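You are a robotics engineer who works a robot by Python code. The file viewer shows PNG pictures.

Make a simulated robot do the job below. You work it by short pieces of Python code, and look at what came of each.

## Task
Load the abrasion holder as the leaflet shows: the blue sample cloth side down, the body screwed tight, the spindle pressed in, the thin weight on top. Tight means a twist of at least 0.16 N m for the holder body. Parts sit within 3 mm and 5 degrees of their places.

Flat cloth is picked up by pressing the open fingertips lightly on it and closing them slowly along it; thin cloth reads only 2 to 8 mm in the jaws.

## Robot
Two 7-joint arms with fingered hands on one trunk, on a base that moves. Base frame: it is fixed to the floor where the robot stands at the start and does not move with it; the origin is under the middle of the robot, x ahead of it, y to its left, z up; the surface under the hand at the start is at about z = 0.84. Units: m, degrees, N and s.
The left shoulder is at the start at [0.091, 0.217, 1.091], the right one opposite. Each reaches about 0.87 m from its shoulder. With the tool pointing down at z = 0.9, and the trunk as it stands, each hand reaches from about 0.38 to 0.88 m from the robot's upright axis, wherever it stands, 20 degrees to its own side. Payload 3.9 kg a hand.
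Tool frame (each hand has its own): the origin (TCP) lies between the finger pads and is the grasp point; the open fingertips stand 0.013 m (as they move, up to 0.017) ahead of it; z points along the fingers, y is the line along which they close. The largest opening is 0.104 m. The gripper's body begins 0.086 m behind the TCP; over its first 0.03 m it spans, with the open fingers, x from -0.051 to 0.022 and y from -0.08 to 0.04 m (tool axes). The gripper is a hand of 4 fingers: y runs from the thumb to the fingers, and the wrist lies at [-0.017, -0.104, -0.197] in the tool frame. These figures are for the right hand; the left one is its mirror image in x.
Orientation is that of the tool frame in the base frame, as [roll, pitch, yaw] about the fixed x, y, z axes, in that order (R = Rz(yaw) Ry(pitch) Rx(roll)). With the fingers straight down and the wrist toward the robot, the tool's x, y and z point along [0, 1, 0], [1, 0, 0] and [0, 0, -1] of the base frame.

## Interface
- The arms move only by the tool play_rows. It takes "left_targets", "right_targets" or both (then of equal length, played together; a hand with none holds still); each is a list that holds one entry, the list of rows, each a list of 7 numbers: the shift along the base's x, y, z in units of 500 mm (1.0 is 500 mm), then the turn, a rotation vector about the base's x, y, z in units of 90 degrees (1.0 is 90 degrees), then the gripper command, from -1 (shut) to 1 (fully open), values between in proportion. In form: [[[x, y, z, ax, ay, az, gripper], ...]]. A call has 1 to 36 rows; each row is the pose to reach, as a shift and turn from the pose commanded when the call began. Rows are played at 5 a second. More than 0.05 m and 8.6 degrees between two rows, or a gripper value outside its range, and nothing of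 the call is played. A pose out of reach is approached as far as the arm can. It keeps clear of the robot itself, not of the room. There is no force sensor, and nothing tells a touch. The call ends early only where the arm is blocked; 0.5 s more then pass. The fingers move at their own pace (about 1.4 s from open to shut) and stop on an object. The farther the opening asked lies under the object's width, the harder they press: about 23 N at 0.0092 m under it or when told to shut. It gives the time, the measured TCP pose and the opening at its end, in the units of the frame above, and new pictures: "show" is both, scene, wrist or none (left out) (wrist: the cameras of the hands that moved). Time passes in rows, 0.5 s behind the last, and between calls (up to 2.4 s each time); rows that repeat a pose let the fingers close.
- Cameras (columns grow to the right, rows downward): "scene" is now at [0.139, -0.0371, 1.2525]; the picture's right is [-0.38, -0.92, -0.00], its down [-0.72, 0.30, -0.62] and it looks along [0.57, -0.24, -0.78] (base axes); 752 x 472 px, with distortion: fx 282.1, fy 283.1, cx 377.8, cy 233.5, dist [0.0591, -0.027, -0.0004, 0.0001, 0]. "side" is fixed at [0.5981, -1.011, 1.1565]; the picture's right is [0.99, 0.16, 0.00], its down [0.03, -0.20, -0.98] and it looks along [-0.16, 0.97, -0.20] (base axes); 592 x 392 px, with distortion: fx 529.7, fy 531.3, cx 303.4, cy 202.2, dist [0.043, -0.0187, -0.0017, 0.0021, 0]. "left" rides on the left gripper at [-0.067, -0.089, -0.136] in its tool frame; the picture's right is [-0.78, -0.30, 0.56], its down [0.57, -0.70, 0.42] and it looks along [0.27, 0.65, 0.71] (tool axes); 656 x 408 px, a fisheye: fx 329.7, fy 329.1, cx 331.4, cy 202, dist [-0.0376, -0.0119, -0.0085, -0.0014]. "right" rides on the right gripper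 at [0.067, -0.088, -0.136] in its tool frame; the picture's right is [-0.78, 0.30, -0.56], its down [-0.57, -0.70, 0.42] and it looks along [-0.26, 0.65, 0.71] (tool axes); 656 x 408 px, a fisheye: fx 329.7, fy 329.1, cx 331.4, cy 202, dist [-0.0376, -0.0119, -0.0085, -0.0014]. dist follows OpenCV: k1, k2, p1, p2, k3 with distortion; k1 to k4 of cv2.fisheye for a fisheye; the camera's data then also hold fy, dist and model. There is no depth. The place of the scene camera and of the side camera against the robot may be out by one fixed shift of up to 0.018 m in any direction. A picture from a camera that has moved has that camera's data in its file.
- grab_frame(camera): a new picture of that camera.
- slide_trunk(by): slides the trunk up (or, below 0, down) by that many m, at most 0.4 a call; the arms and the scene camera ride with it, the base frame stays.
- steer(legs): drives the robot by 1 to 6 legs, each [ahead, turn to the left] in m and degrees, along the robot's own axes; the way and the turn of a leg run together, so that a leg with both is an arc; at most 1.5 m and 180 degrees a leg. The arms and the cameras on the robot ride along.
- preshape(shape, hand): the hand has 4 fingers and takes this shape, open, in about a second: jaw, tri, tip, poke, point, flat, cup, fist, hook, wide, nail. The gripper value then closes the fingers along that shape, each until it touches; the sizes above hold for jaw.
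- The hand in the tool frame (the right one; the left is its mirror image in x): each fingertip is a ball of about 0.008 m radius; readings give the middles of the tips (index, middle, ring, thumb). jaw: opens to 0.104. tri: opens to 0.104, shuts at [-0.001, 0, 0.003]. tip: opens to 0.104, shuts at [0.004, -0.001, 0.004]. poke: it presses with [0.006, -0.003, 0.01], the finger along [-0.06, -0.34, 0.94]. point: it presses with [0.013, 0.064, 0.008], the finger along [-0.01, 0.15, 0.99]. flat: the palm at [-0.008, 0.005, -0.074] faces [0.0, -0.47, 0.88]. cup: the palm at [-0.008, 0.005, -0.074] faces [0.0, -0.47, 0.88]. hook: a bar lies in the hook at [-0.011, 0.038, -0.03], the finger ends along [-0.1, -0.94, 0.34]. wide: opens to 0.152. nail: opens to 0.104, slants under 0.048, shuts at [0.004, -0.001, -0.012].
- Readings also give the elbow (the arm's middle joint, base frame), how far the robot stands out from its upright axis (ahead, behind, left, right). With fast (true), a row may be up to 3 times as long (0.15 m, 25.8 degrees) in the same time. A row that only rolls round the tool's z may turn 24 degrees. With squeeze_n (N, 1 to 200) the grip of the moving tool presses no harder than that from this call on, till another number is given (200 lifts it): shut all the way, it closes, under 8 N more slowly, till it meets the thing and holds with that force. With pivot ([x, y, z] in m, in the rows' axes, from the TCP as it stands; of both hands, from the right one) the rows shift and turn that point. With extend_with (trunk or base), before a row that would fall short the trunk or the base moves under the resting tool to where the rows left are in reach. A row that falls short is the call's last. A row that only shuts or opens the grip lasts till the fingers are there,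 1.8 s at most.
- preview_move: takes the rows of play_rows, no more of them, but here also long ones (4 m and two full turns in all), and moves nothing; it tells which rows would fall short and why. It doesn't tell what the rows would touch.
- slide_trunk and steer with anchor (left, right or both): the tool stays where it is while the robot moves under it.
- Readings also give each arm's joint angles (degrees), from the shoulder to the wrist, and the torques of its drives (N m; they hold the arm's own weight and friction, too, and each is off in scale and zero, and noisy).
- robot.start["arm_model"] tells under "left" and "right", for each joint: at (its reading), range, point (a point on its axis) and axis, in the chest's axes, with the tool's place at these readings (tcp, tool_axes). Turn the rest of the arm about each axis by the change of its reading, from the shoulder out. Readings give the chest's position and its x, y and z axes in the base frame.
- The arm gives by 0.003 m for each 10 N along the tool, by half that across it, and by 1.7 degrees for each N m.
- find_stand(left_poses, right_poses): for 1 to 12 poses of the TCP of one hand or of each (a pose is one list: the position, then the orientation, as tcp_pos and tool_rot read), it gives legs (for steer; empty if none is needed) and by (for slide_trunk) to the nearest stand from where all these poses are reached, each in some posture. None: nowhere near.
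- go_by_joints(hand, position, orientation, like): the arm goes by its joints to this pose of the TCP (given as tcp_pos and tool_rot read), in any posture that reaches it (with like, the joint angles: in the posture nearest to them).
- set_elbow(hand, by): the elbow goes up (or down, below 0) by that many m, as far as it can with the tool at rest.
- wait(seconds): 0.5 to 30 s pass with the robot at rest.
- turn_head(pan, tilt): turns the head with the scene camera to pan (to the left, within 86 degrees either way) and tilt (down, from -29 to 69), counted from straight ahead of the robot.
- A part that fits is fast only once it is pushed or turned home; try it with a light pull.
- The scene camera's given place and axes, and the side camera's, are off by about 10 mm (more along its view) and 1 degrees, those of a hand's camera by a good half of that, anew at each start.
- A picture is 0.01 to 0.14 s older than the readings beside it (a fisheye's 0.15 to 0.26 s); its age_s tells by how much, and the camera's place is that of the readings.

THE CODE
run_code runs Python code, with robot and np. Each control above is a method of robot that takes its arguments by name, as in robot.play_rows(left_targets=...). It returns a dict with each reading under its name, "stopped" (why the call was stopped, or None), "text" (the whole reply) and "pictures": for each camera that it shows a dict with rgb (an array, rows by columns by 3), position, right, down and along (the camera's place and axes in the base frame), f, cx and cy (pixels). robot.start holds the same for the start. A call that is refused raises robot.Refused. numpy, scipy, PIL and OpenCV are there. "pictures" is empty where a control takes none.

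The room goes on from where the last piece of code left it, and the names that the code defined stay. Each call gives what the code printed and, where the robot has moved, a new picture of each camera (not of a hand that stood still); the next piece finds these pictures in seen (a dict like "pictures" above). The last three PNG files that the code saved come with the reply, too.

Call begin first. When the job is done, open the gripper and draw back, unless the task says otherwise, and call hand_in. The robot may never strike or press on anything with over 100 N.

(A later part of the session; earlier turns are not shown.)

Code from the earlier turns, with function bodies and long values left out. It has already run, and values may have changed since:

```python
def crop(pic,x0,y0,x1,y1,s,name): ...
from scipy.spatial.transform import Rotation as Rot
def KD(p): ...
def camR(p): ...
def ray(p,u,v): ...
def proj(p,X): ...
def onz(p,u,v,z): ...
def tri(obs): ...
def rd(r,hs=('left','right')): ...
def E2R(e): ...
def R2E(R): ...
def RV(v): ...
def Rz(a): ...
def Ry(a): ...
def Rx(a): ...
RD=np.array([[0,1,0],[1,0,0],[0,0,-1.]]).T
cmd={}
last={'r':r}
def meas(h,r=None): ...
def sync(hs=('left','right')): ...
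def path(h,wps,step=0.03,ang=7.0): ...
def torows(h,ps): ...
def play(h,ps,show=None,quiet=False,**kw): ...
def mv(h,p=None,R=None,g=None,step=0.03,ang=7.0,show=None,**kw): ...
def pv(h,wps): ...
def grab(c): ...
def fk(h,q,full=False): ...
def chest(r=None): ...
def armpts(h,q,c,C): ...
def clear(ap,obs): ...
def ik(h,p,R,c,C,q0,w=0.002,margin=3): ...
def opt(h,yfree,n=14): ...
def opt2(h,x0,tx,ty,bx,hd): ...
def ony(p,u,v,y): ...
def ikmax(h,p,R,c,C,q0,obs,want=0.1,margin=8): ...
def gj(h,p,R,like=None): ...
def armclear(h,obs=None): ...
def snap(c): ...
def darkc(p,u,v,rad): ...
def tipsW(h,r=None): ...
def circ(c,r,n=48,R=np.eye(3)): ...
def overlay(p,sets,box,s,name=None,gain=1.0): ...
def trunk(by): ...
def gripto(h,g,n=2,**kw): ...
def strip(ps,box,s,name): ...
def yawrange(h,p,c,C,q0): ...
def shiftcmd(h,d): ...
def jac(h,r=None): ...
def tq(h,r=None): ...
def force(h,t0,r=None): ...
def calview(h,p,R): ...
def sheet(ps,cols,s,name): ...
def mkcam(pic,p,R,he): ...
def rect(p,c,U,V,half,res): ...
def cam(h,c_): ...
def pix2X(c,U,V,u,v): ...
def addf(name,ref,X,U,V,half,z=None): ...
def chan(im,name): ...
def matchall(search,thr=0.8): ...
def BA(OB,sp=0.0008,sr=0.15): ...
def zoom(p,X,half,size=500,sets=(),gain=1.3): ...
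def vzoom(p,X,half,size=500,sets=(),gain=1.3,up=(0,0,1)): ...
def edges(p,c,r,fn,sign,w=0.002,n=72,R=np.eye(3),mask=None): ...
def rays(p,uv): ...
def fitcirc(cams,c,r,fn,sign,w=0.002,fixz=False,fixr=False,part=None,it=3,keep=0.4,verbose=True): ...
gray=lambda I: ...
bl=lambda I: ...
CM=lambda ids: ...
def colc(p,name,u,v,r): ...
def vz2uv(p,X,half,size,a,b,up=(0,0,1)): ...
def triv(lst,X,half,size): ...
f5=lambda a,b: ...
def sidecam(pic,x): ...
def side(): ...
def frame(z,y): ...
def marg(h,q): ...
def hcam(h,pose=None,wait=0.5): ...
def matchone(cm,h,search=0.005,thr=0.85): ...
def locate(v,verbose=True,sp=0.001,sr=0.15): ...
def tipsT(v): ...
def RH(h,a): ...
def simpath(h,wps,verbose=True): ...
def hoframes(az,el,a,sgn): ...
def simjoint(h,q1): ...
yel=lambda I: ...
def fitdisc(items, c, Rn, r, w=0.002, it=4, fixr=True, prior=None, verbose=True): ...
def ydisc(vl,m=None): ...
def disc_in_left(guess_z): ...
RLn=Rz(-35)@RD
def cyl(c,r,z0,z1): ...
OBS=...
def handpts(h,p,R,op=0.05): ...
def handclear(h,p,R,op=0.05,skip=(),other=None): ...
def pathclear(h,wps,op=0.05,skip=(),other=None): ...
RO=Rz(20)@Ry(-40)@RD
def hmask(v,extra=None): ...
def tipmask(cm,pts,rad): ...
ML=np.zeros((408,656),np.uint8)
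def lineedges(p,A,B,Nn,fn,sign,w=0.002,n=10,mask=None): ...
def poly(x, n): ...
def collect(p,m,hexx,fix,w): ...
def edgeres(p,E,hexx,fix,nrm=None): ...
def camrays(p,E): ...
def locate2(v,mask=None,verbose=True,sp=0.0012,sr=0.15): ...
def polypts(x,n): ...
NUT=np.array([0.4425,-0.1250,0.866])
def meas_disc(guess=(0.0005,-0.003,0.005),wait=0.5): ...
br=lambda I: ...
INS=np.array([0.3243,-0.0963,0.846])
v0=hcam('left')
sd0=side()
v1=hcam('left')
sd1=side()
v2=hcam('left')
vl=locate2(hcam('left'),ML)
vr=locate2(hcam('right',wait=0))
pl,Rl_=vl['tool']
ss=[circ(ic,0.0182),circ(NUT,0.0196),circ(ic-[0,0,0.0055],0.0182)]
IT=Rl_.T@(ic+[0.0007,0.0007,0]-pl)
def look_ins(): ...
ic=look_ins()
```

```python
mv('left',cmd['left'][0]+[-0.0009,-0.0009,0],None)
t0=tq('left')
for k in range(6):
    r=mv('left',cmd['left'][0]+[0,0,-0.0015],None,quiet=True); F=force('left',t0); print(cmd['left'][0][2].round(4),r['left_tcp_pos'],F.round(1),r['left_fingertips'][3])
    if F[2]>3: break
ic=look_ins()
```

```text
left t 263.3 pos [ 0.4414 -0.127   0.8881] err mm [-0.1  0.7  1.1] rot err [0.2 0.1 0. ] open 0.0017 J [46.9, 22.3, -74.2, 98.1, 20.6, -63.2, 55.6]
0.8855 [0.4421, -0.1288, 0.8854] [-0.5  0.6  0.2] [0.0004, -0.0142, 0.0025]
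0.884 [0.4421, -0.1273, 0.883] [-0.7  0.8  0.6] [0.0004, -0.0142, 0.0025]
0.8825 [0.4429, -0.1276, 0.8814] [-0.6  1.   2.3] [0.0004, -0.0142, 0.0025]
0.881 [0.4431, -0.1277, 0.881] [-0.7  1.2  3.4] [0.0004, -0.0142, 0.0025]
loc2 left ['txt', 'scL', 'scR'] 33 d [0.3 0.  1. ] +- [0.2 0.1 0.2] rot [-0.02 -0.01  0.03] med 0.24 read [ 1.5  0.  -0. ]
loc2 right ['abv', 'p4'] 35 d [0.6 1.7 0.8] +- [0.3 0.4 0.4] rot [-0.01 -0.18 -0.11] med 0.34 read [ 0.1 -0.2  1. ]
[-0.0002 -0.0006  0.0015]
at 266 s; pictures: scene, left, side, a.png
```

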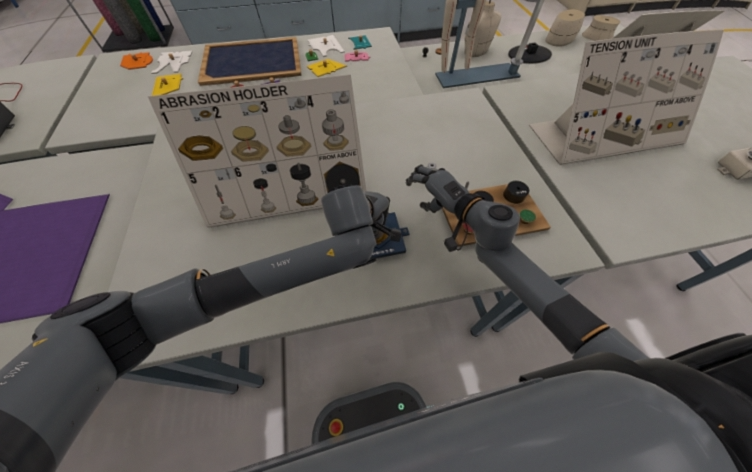

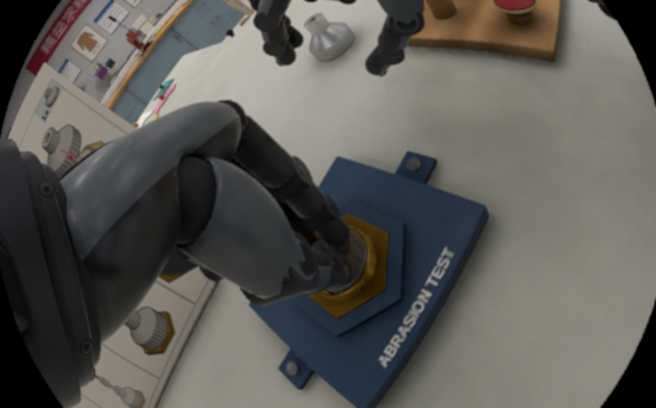

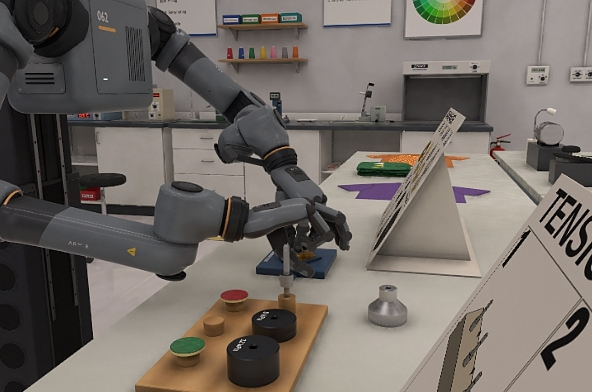

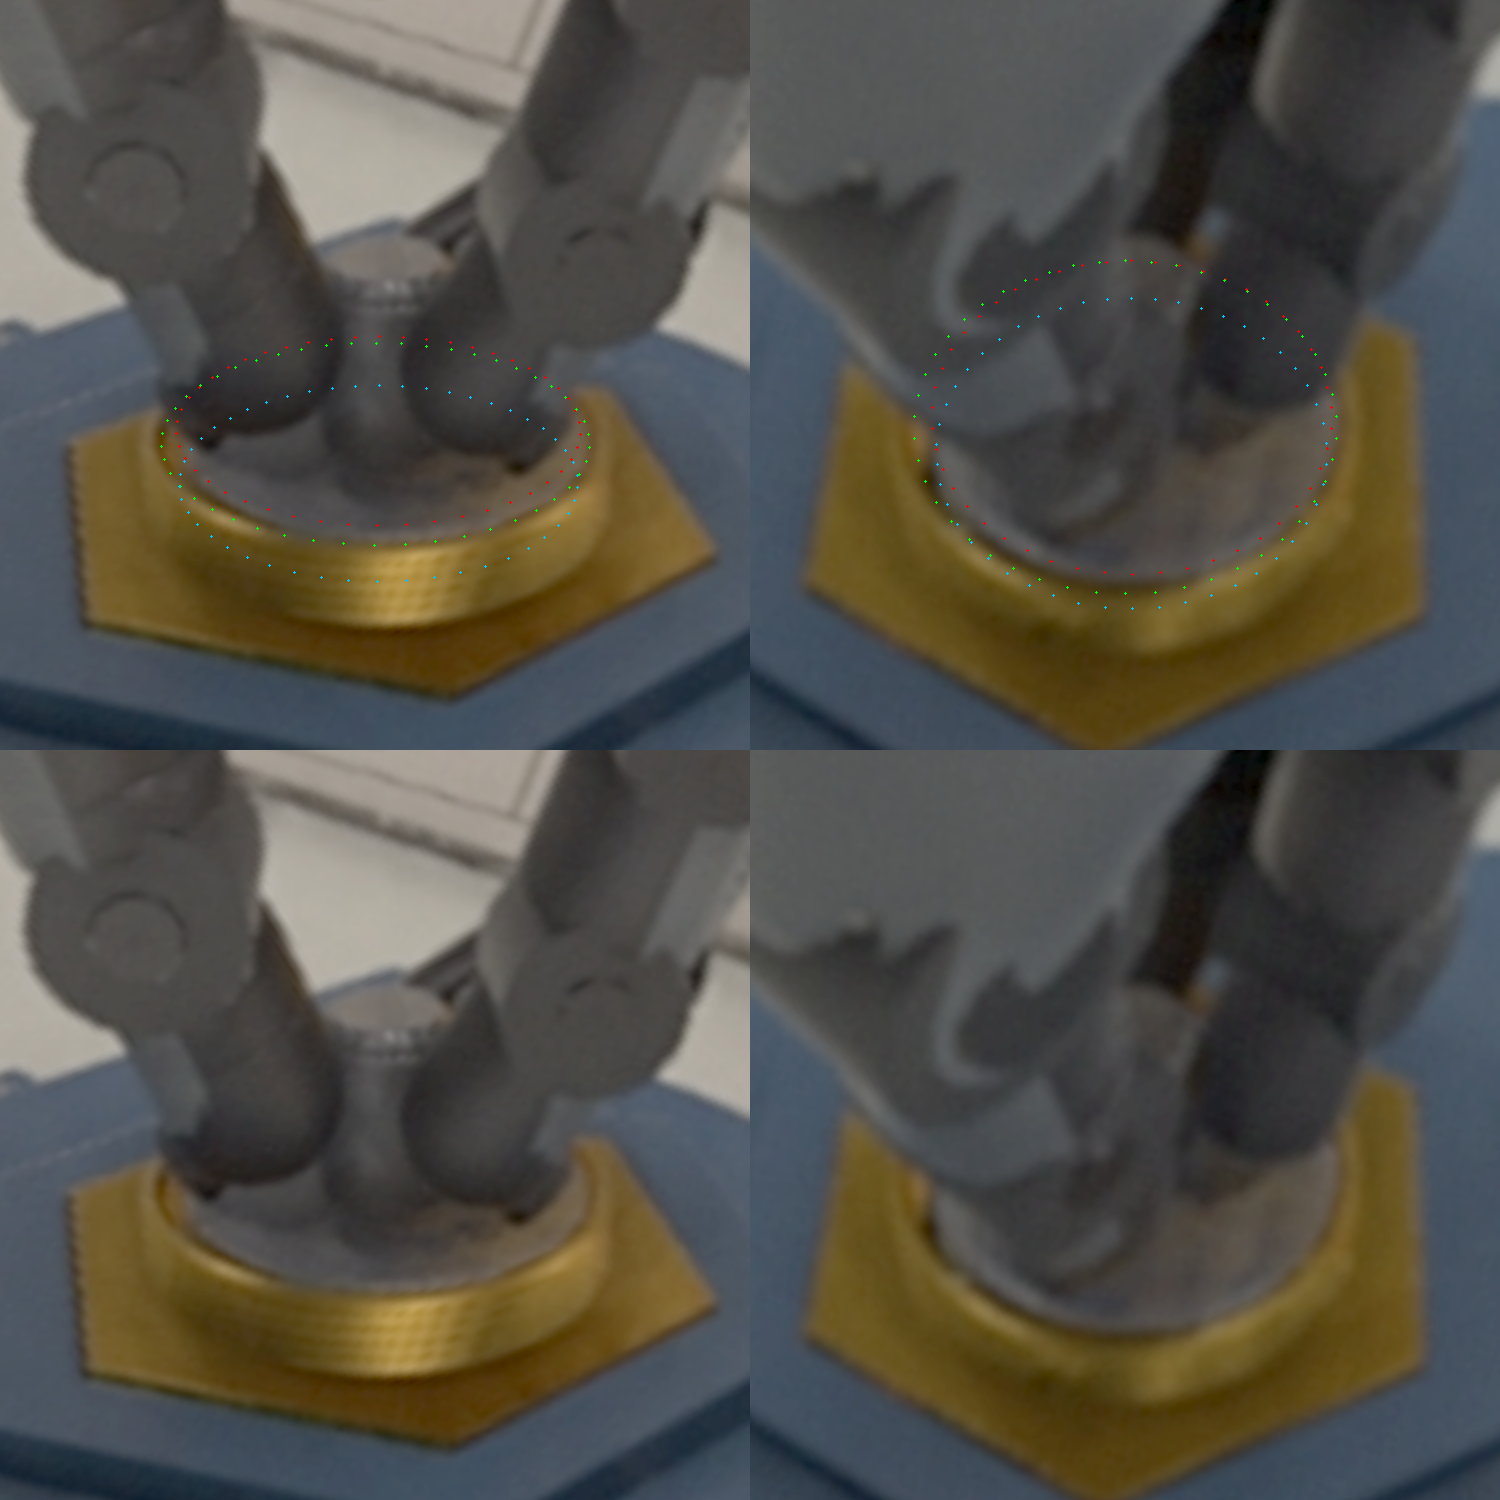

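```python
mv('left',cmd['left'][0]+[0,0.0002,0.0018],None,quiet=True)
mv('left',cmd['left'][0]+[-0.0001,0.0006,0],None,quiet=True)
mv('left',cmd['left'][0]+[0,0,-0.0008],None,quiet=True)
gripto('left',-0.45,n=2)
mv('left',cmd['left'][0]+[0,0,0.06],None,step=0.01)
vl=locate2(hcam('left')); vr=locate2(hcam('right',wait=0))
ss=[circ(NUT,0.0184),circ(NUT+[0,0,0.018],0.005)]
sheet([vzoom(x,NUT+[0,0,0.006],0.034,750,sets=ss,gain=1.4) for x in (vr,vl)],2,1,'a.png')
```

```text
left grip -0.45 t 269.6 open 0.0259 tips [[-0.0088, 0.0218, 0.0035], [0.0116, 0.0219, 0.0049], [0.0303, -0.0064, -0.0545], [0.0001, -0.0231, 0.0029]]
left t 271.2 pos [ 0.4433 -0.1275  0.943 ] err mm [ 1.9 -0.6  1. ] rot err [0.2 0.1 0. ] open 0.0259 J [50.3, 24.0, -70.5, 104.5, 25.4, -69.8, 54.9]
loc2 left ['txt', 'scL', 'scR', 'red', 'fin2'] 60 d [-0.4 -0.2  0.5] +- [0.2 0.2 0.3] rot [ 0.05  0.11 -0.  ] med 0.22 read [ 1.7 -0.8  0.7]
loc2 right ['abv', 'fin2'] 52 d [1.1 1.9 0.8] +- [0.4 0.3 0.4] rot [-0.1  -0.06  0.06] med 0.23 read [ 0.2 -0.3  0.9]
at 272 s; pictures: scene, left, side, a.png
```

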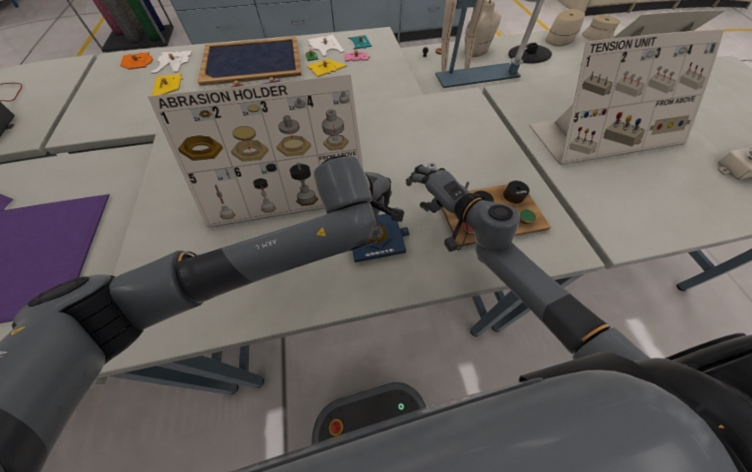

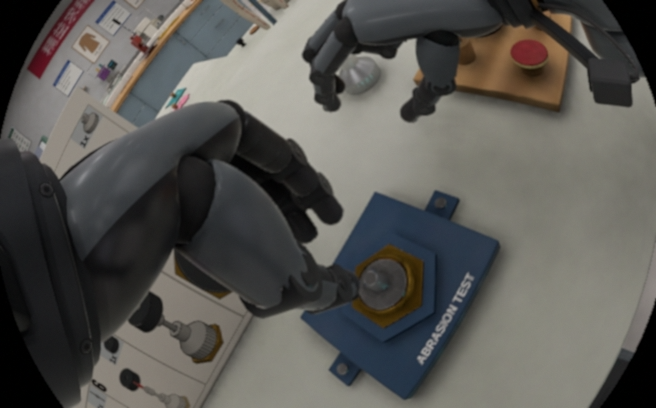

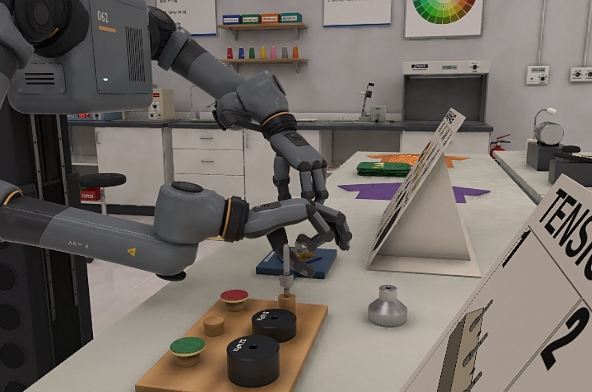

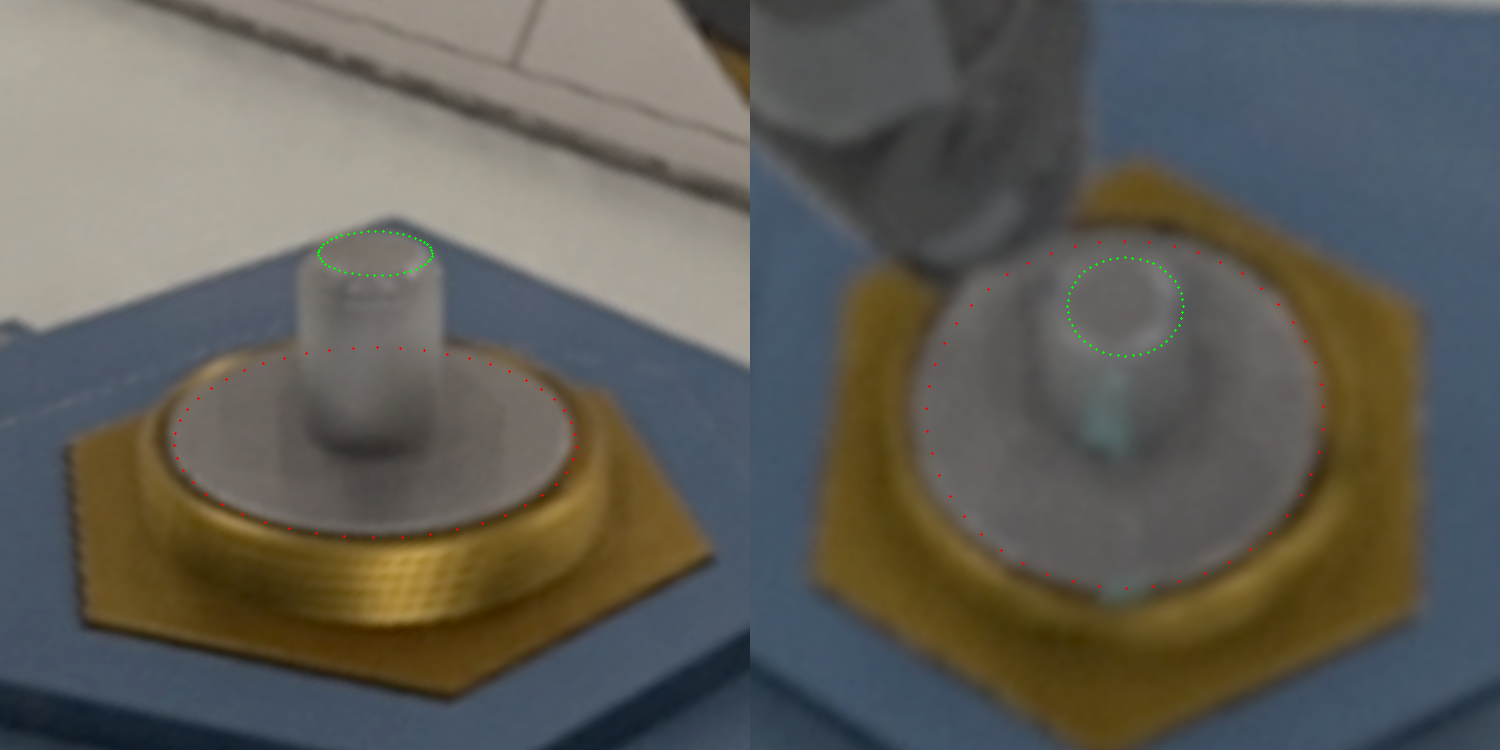

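```python
mv('left',[0.43,0.0,0.99],RLn,step=0.025)
mv('right',[0.505,-0.255,0.96],RO,step=0.02); mv('right',[0.505,-0.265,1.02],RO,step=0.02)
BD=np.array([0.6026,-0.3336,0.84]); RB=Rz(40)@RD
wps=[([0.55,-0.31,1.03],Rz(20)@RD),([BD[0],BD[1],0.96],RB),([BD[0],BD[1],0.856],RB)]
pathclear('right',wps,op=0.07); simpath('right',wps); r=pv('right',wps)
mv('right',*wps[0],g=0.35,ang=6); mv('right',*wps[1],step=0.02)
ROL=Rz(-20)@Ry(-40)@RD; POL=np.array([0.495,0.02,0.905])
wps=[([0.48,0.03,0.99],ROL),(POL,ROL)]
pathclear('left',wps,op=0.026); simpath('left',wps); r=pv('left',wps)
oth=handpts('left',POL,ROL,0.026)
for yaw in (90,60,30,0,-30,-60,-90): print(yaw,handclear('right',[0.4425,-0.125,0.875],Rz(yaw)@RD,op=0.07,skip=('nut','insert'),other=oth))
```

```text
left t 273.4 pos [0.4315 0.0002 0.9883] err mm [ 1.5  0.2 -1.7] rot err [ 0.1  0.1 -0. ] open 0.026 J [43.1, 47.5, -61.0, 126.1, 33.5, -69.8, 49.0]
right t 274.5 pos [ 0.505  -0.2546  0.9582] err mm [ 0.   0.4 -1.8] rot err [-0.1  0.3  0.2] open 0.0495 J [-8.9, 50.8, -17.9, 103.2, -53.9, 1.6, 98.2]
right t 275.8 pos [ 0.5056 -0.2653  1.0171] err mm [ 0.6 -0.3 -2.9] rot err [-0.   0.3  0.3] open 0.0495 J [-7.6, 65.5, -18.7, 110.3, -46.4, -3.6, 104.5]
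right path clearance {'body': 0.002, 'table': 0.001, 'spindle': 0.028}
right [ 53.  59. -69.  67. 107. -36. -37.] min margin 27 end 57 err 0.0 leaflet 0.131 low z 0.841 elb [ 0.21 -0.42  1.2 ]
every row is in reach
right fingertips at the last pose, as now bent (base frame): [[0.62, -0.305, 0.852], [0.634, -0.321, 0.852], [0.616, -0.361, 0.91], [0.576, -0.355, 0.853]]
right t 277.8 pos [ 0.5495 -0.3094  1.031 ] err mm [-0.5  0.6  1. ] rot err [ 0.2 -0.   0.1] open 0.0719 J [99.3, 85.4, -118.9, 109.8, 81.0, -24.2, 29.8]
right t 279.4 pos [ 0.6002 -0.3321  0.9587] err mm [-2.4  1.5 -1.3] rot err [-0.1  0.2 -0.2] open 0.0719 J [77.1, 70.2, -95.1, 78.7, 123.8, -33.2, -34.6]
left path clearance {'table': 0.037}
left [ 10.  35. -53. 100. -55. -33.  92.] min margin 16 end 44 err 0.0 leaflet 0.056 low z 0.867 elb [0.09 0.37 1.03]
every row is in reach
left fingertips at the last pose, as now bent (base frame): [[0.51, 0.005, 0.916], [0.517, 0.024, 0.916], [0.467, 0.062, 0.942], [0.48, 0.026, 0.888]]
90 {'table': 0.02}
60 {'table': 0.02}
30 {'table': 0.02}
0 {'leaflet': 0.059, 'table': 0.02, 'other': 0.039}
-30 {'table': 0.02, 'other': 0.026}
-60 {'table': 0.02, 'other': -0.002}
-90 {'table': 0.02, 'other': 0.026}
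at 279 s; pictures: scene, right, left, side
```

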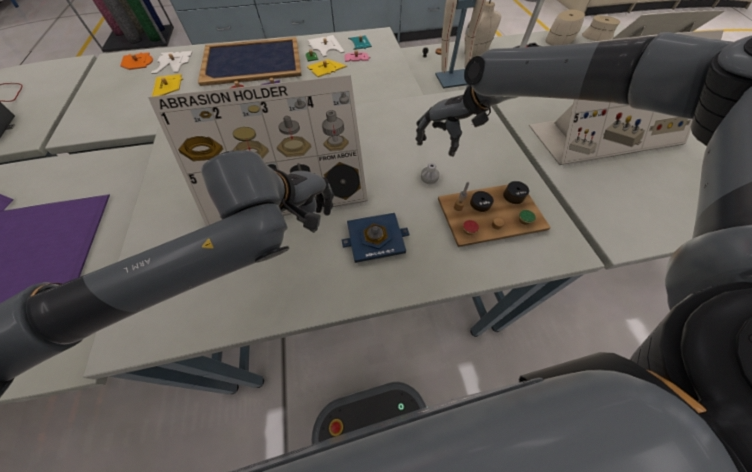

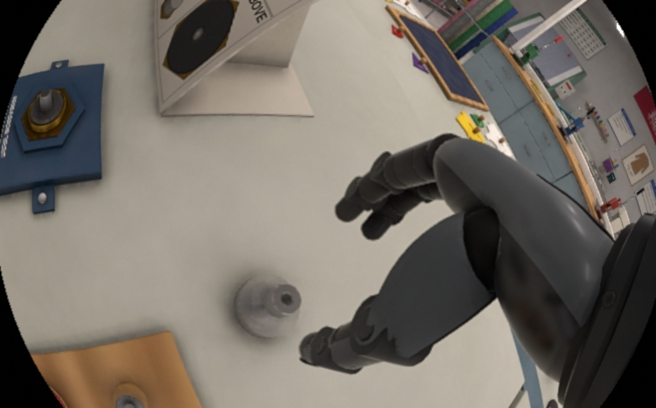

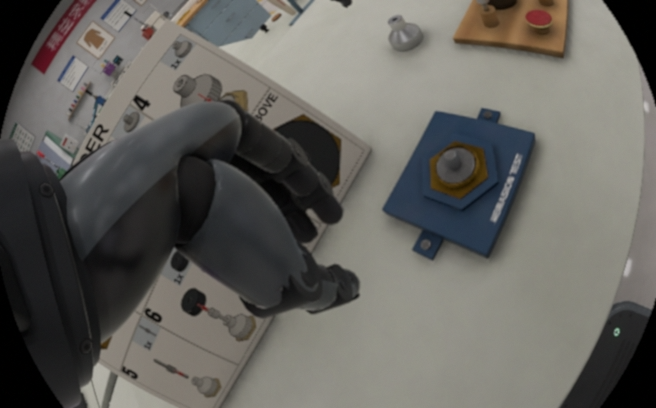

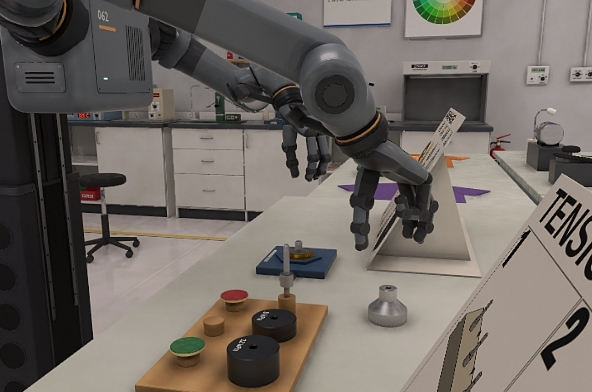

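```python
mv('left',[0.48,0.03,0.99],ROL,ang=6); mv('left',POL,ROL,step=0.02)
v1=locate2(hcam('right'))
mv('right',[BD[0],BD[1],0.91],RB,step=0.02)
v2=locate2(hcam('right',wait=0.5))
for v in (v1,v2):
    uv=proj(v,[0.6026,-0.3336,0.8855])[0]; print(onz(v,*darkc(v,*uv,7),0.8855))
bc=np.array([0.6026,-0.3336,0.84])
ss=[circ(bc+[0,0,0.0465],0.011),circ(bc+[0,0,0.0165],0.025),circ(bc,0.025)]
sheet([vzoom(x,bc+[0,0,0.025],0.045,560,sets=ss) for x in (v1,v2,side())],3,1,'a.png')
```

```text
left t 281.4 pos [0.48   0.0288 0.9902] err mm [ 0.  -1.2  0.2] rot err [ 0.1 -0.   0.2] open 0.026 J [13.3, 43.1, -54.4, 117.0, -39.2, -42.8, 80.0]
left t 282.9 pos [0.4954 0.0193 0.9041] err mm [ 0.4 -0.7 -0.9] rot err [ 0.1 -0.   0.1] open 0.026 J [10.4, 34.6, -53.4, 99.1, -56.2, -32.7, 92.8]
loc2 right [] 30 d [-1.   3.8 -0.9] +- [0.7 0.8 1.5] rot [-0.34 -0.01  0.03] med 0.46 read [-2.1  1.8 -1.3]
right t 284.5 pos [ 0.6005 -0.3325  0.9083] err mm [-2.1  1.1 -1.7] rot err [-0.2  0.1 -0.1] open 0.0719 J [72.4, 65.8, -94.5, 73.8, 125.6, -30.3, -38.8]
loc2 right [] 33 d [-2.   2.5 -0.7] +- [0.5 0.7 1.1] rot [-0.45  0.03 -0.05] med 0.35 read [-2.2  0.9 -1.6]
[ 0.6021 -0.3315  0.8855]
[ 0.6022 -0.3321  0.8855]
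at 285 s; pictures: scene, right, left, side, a.png
```

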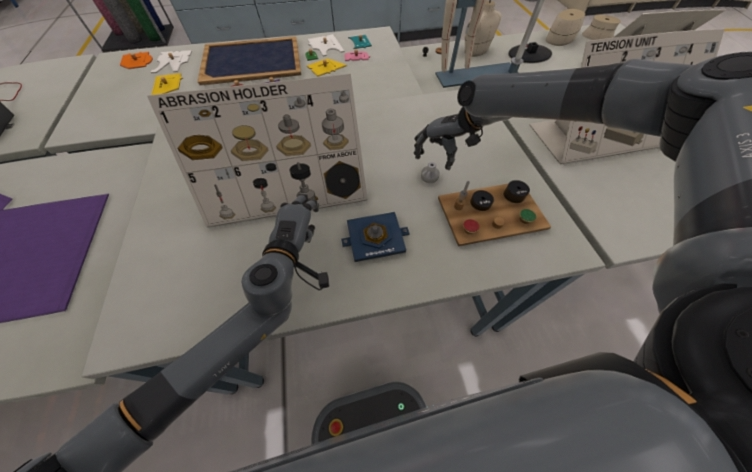

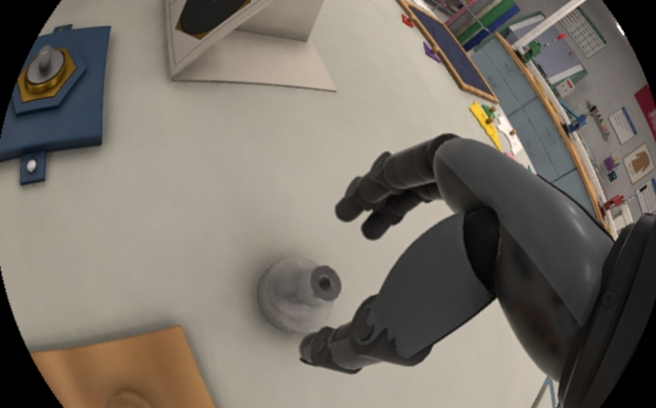

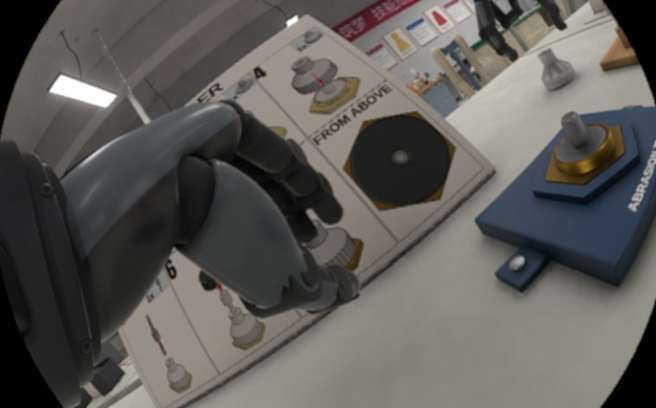

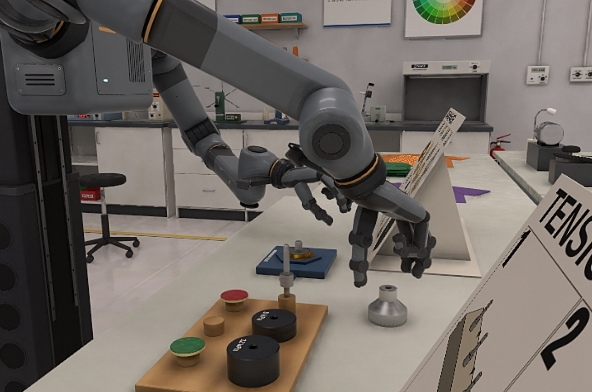

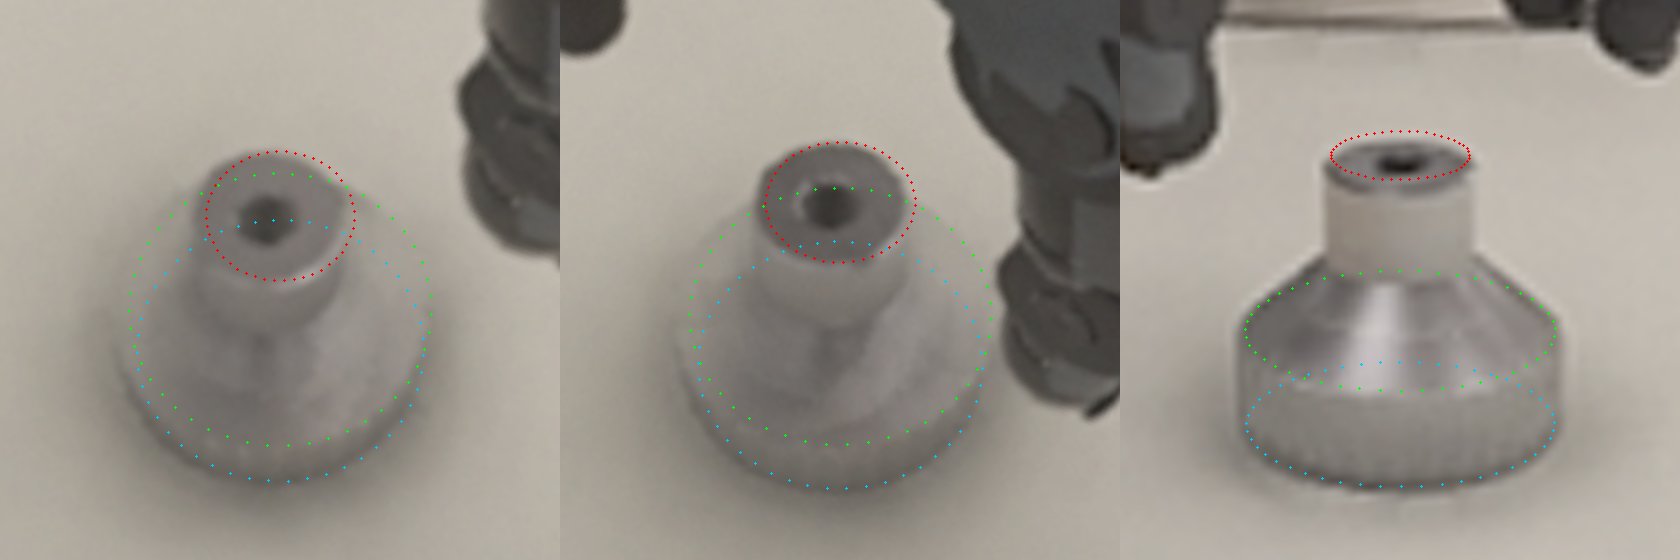

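```python
tg=np.array([0.6022,-0.3322,0.8565])+RB@[0.0008,0.002,0]-[-0.002,0.0022,0]
mv('right',tg+[0,0,0.03],RB,step=0.015); t0=tq('right')
mv('right',tg+[0,0,0.005],RB,step=0.008); t0=tq('right')
mv('right',tg,RB); print(force('right',t0).round(1),last['r']['right_fingertips'])
sd0=side()
gripto('right',-1,n=4,squeeze_n=14)
v0=hcam('right'); sd1=side()
mv('right',tg+[0,0,0.015],RB,step=0.005)
v1=hcam('right'); sd2=side(); print(last['r']['right_fingertips'])
sheet([vzoom(x,bc+[0,0,0.025],0.06,520) for x in (sd0,sd1,sd2,v0)]+[vzoom(v1,bc+[0,0,0.04],0.06,520)],3,1,'a.png')
```

```text
right t 286.0 pos [ 0.6026 -0.3313  0.8852] err mm [-2.6  1.2 -1.3] rot err [-0.1  0.2 -0.2] open 0.0719 J [69.5, 62.8, -92.6, 70.0, 125.7, -30.1, -40.8]
right t 287.1 pos [ 0.6043 -0.333   0.8635] err mm [-0.9 -0.5  2. ] rot err [-0.1  0.2 -0.2] open 0.0719 J [66.2, 59.6, -90.6, 65.5, 126.5, -29.9, -44.1]
right t 287.7 pos [ 0.6044 -0.3341  0.8558] err mm [-0.8 -1.6 -0.7] rot err [-0.1  0.2 -0.2] open 0.0719 J [65.3, 58.8, -89.8, 64.2, 126.7, -30.1, -45.1]
[-0.3  0.2  0.2] [[0.0114, 0.0416, 0.0042], [-0.0116, 0.0429, 0.0046], [-0.0303, -0.0069, -0.0545], [-0.0001, -0.0436, 0.0028]]
right grip -1 t 289.9 open 0.0425 tips [[0.0087, 0.0277, 0.0047], [-0.0107, 0.0256, 0.0038], [-0.03, -0.0074, -0.062], [-0.0002, -0.034, 0.0031]]
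right t 291.4 pos [ 0.6037 -0.3318  0.8723] err mm [-1.5  0.7  0.8] rot err [-0.1  0.2 -0.2] open 0.0425 J [67.9, 60.4, -92.1, 66.7, 127.2, -29.9, -43.4]
[[0.0087, 0.0277, 0.0047], [-0.0107, 0.0256, 0.0038], [-0.0304, -0.0052, -0.0638], [-0.0002, -0.034, 0.0031]]
at 292 s; pictures: scene, right, side, a.png
```

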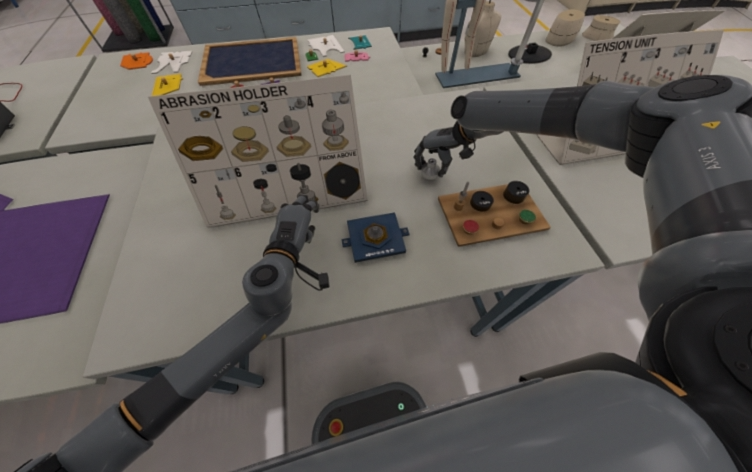

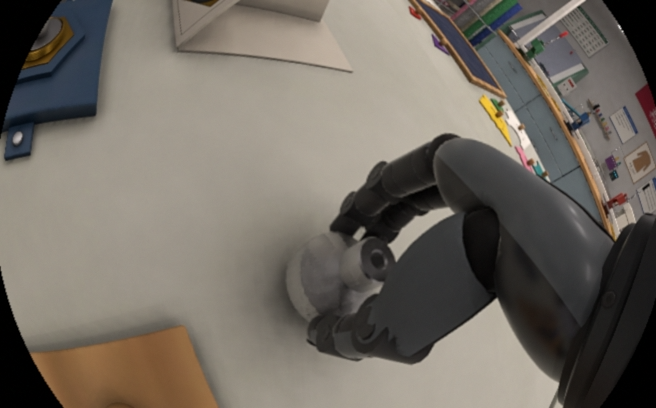

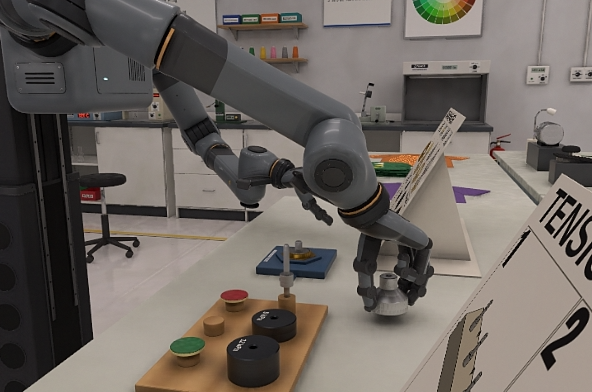

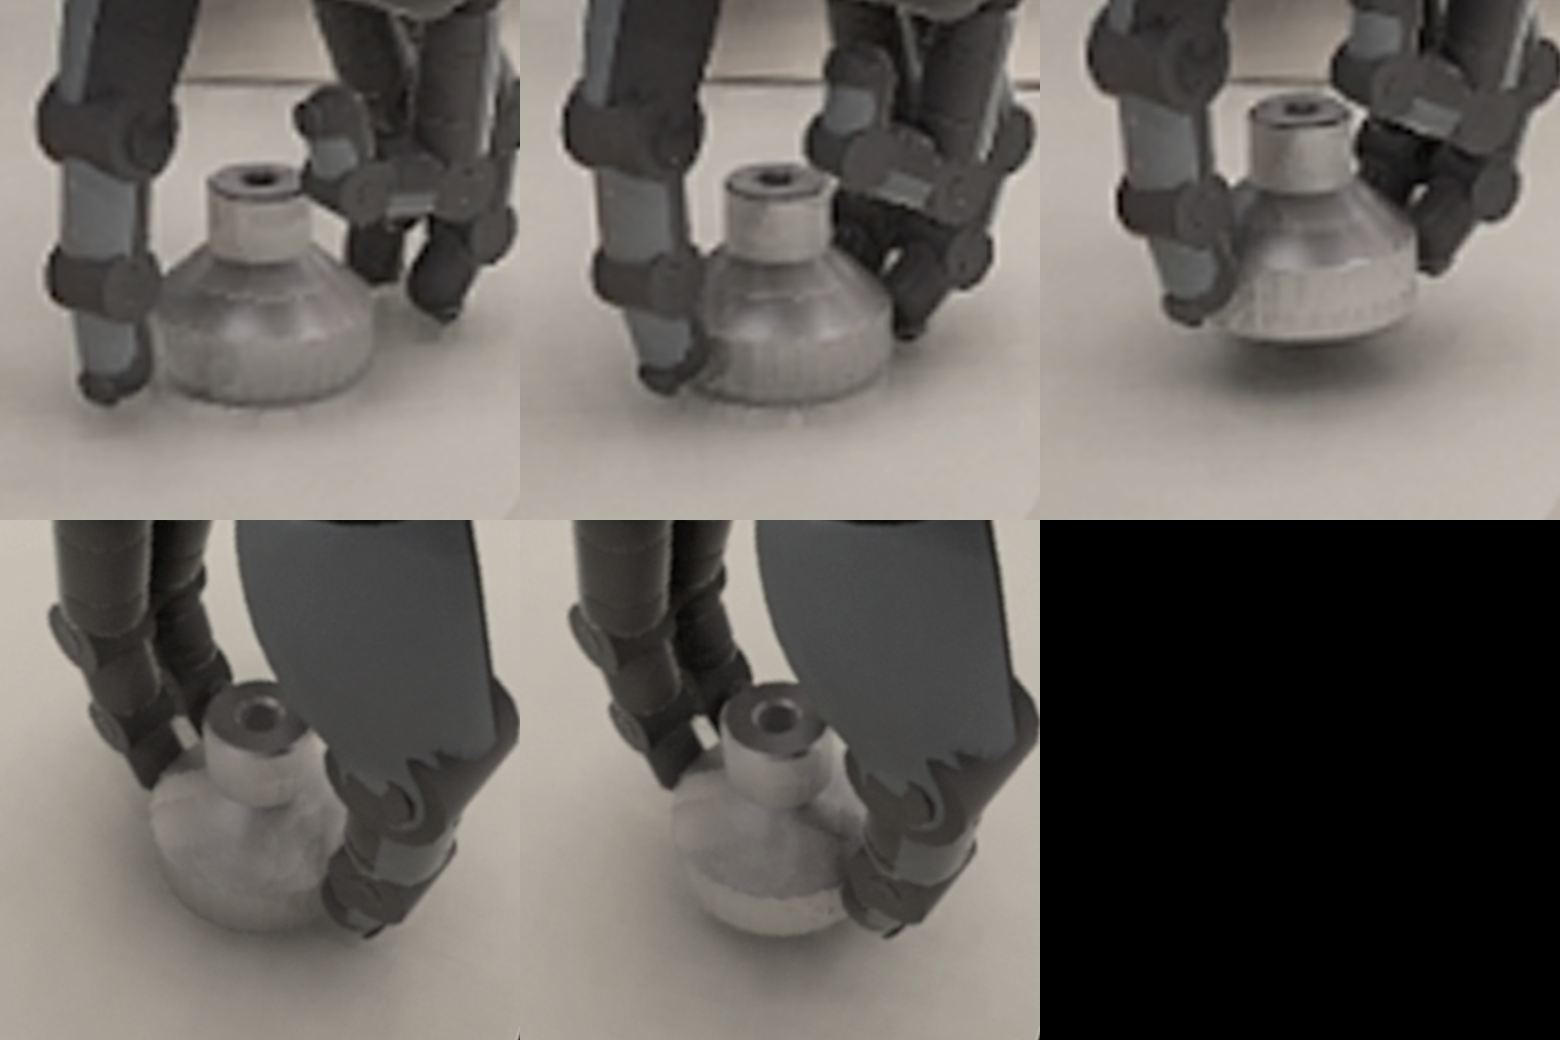

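```python
OBS.pop('body'); OBS.pop('insert')
oth=handpts('left',*cmd['left'],0.026)
RS=Rz(100)@RD; BT=np.array([-0.0008,-0.003,0.0158])
def tcp_for(c,R,T): return np.array(c)-R@T
wps=[([0.6,-0.33,0.97],RB),([0.47,-0.22,0.97],Rz(70)@RD),(tcp_for([0.4425,-0.125,0.94],RS,BT),RS),(tcp_for([0.4425,-0.125,0.893],RS,BT),RS)]
pathclear('right',wps,op=0.045,other=oth); simpath('right',wps); r=pv('right',wps)
play('right',path('right',wps[:3],0.02,6)); mv('right',*wps[3],step=0.012)
r=last['r']; print([k for k in r if 'allow' in k],[r[k] for k in r if 'allow' in k])
vr=locate2(hcam('right')); vl=locate2(hcam('left',wait=0)); sd=side()
p,R=vr['tool']; b0=p+R@BT; print(b0-NUT)
def bodysets(b0,ax=(0,0,1)):
    Rn=frame(ax,[0,1,0]); ax=Rn[:,2]
    return [circ(b0+ax*0.045,0.0115,R=Rn),circ(b0+ax*0.015,0.026,R=Rn),circ(b0,0.026,R=Rn),circ(NUT,0.0215),circ(b0+ax*0.030,0.0115,R=Rn)]
sheet([vzoom(x,b0+[0,0,0.008],0.055,620,sets=bodysets(b0)) for x in (vr,vl,sd)],3,1,'a.png')
```

```text
right path clearance {'spindle': 0.055, 'table': 0.031, 'nut': 0.026}
right [ 75.  63. -91. 102. 124. -45. -68.] min margin 34 end 40 err 0.0 leaflet 0.073 low z 0.894 elb [ 0.24 -0.41  1.28]
every row is in reach
right fingertips at the last pose, as now bent (base frame): [[0.427, -0.096, 0.905], [0.447, -0.095, 0.905], [0.471, -0.122, 0.973], [0.447, -0.156, 0.906]]
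right t 296.4 pos [ 0.4421 -0.1229  0.9572] err mm [ 0.9 -0.7  1.4] rot err [-0.2 -0.  -0.1] open 0.0419 J [79.1, 66.5, -90.7, 105.8, 126.3, -47.7, -65.5]
right t 297.8 pos [ 0.4416 -0.1213  0.9092] err mm [0.4 0.9 0.4] rot err [-0.2 -0.1  0.2] open 0.0418 J [74.6, 62.5, -91.3, 101.8, 124.3, -45.3, -68.5]
["right joints allow a turn about the tool's z of"] [[20.0, -140.0]]
loc2 right ['txt'] 43 d [1.1 0.2 0.9] +- [0.2 0.2 0.3] rot [-0.09 -0.1   0.15] med 0.27 read [0.5 0.9 0.3]
loc2 left ['dot', 'frm', 'abv', 'p4', 'p4n'] 45 d [-0.1 -1.5 -0.1] +- [0.3 0.4 0.4] rot [ 0.28 -0.05  0.53] med 0.4 read [ 0.7 -0.5 -1.2]
[0.0011 0.0002 0.0279]
at 298 s; pictures: scene, right, side, a.png
```

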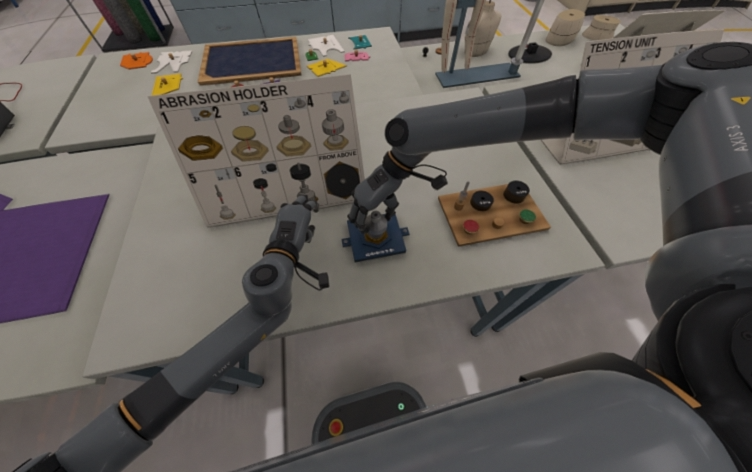

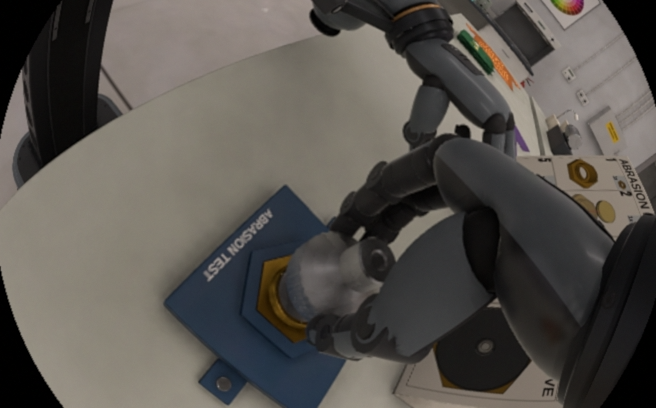

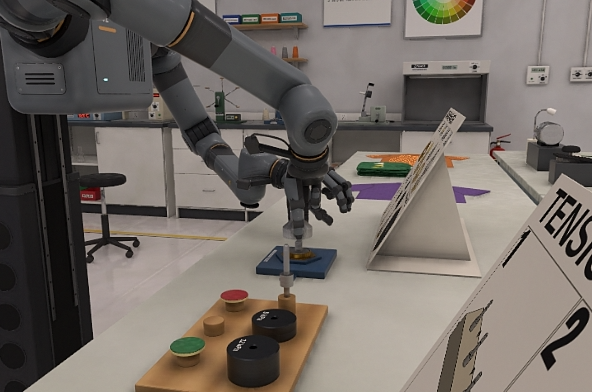

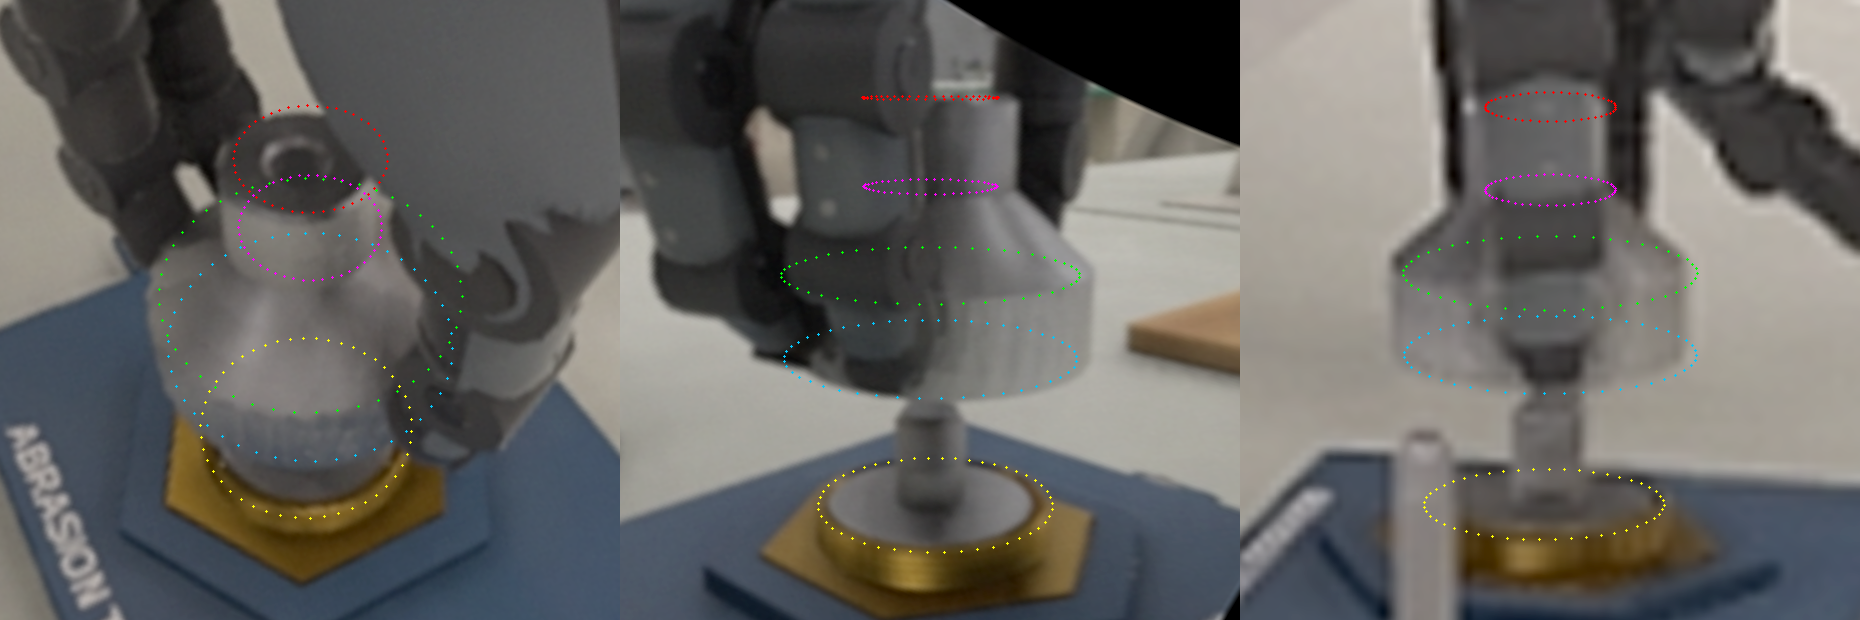

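```python
b1=b0+[-0.002,-0.0003,-0.0005]; ax=np.array([-0.022,-0.014,1]); ax/=np.linalg.norm(ax)
BT=R.T@(b1-p); BA_=R.T@ax; print(BT,BA_)
def level(R,a):
    w=R@a; rv=np.cross(w,[0,0,1]); return Rot.from_rotvec(rv).as_matrix()@R
dtrue=p-cmd['right'][0]
RS=level(RS,BA_)
mv('right',tcp_for([0.4425,-0.125,0.880],RS,BT)-dtrue,RS,step=0.004)
def look_body(name='a.png',half=0.05):
    vr=locate2(hcam('right')); vl=locate2(hcam('left',wait=0)); sd=side(); p,R=vr['tool']; b0=p+R@BT; print('bottom-nut',((b0-NUT)*1000).round(1),'axis',(R@BA_).round(3))
    sheet([vzoom(x,b0+[0,0,0.012],half,620,sets=s_) for s_ in (bodysets(b0,R@BA_),[]) for x in (vr,vl,sd)],3,1,name); return b0,vr,vl,sd
b0,vr,vl,sd=look_body()
```

```text
[ 0.0012 -0.0029  0.0163] [ 0.0226 -0.0118 -0.9997]
right t 299.5 pos [ 0.4415 -0.1212  0.8958] err mm [-1.   0.6  0.4] rot err [ 0.  -0.2  0.2] open 0.0418 J [75.2, 60.4, -93.4, 99.7, 125.0, -44.8, -68.9]
loc2 right ['txt'] 37 d [-0.3  1.1  0.5] +- [0.2 0.2 0.3] rot [-0.06 -0.12  0.15] med 0.29 read [-1.3  0.3  0.6]
loc2 left ['dot', 'frm', 'abv', 'p4', 'p4n'] 30 d [ 0.4 -0.8  0. ] +- [0.3 0.6 0.4] rot [0.21 0.   0.23] med 0.44 read [ 0.6 -0.6 -1.2]
bottom-nut [-1.4  0.8 13.6] axis [-0.002  0.001  1.   ]
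at 300 s; pictures: scene, right, side, a.png
```

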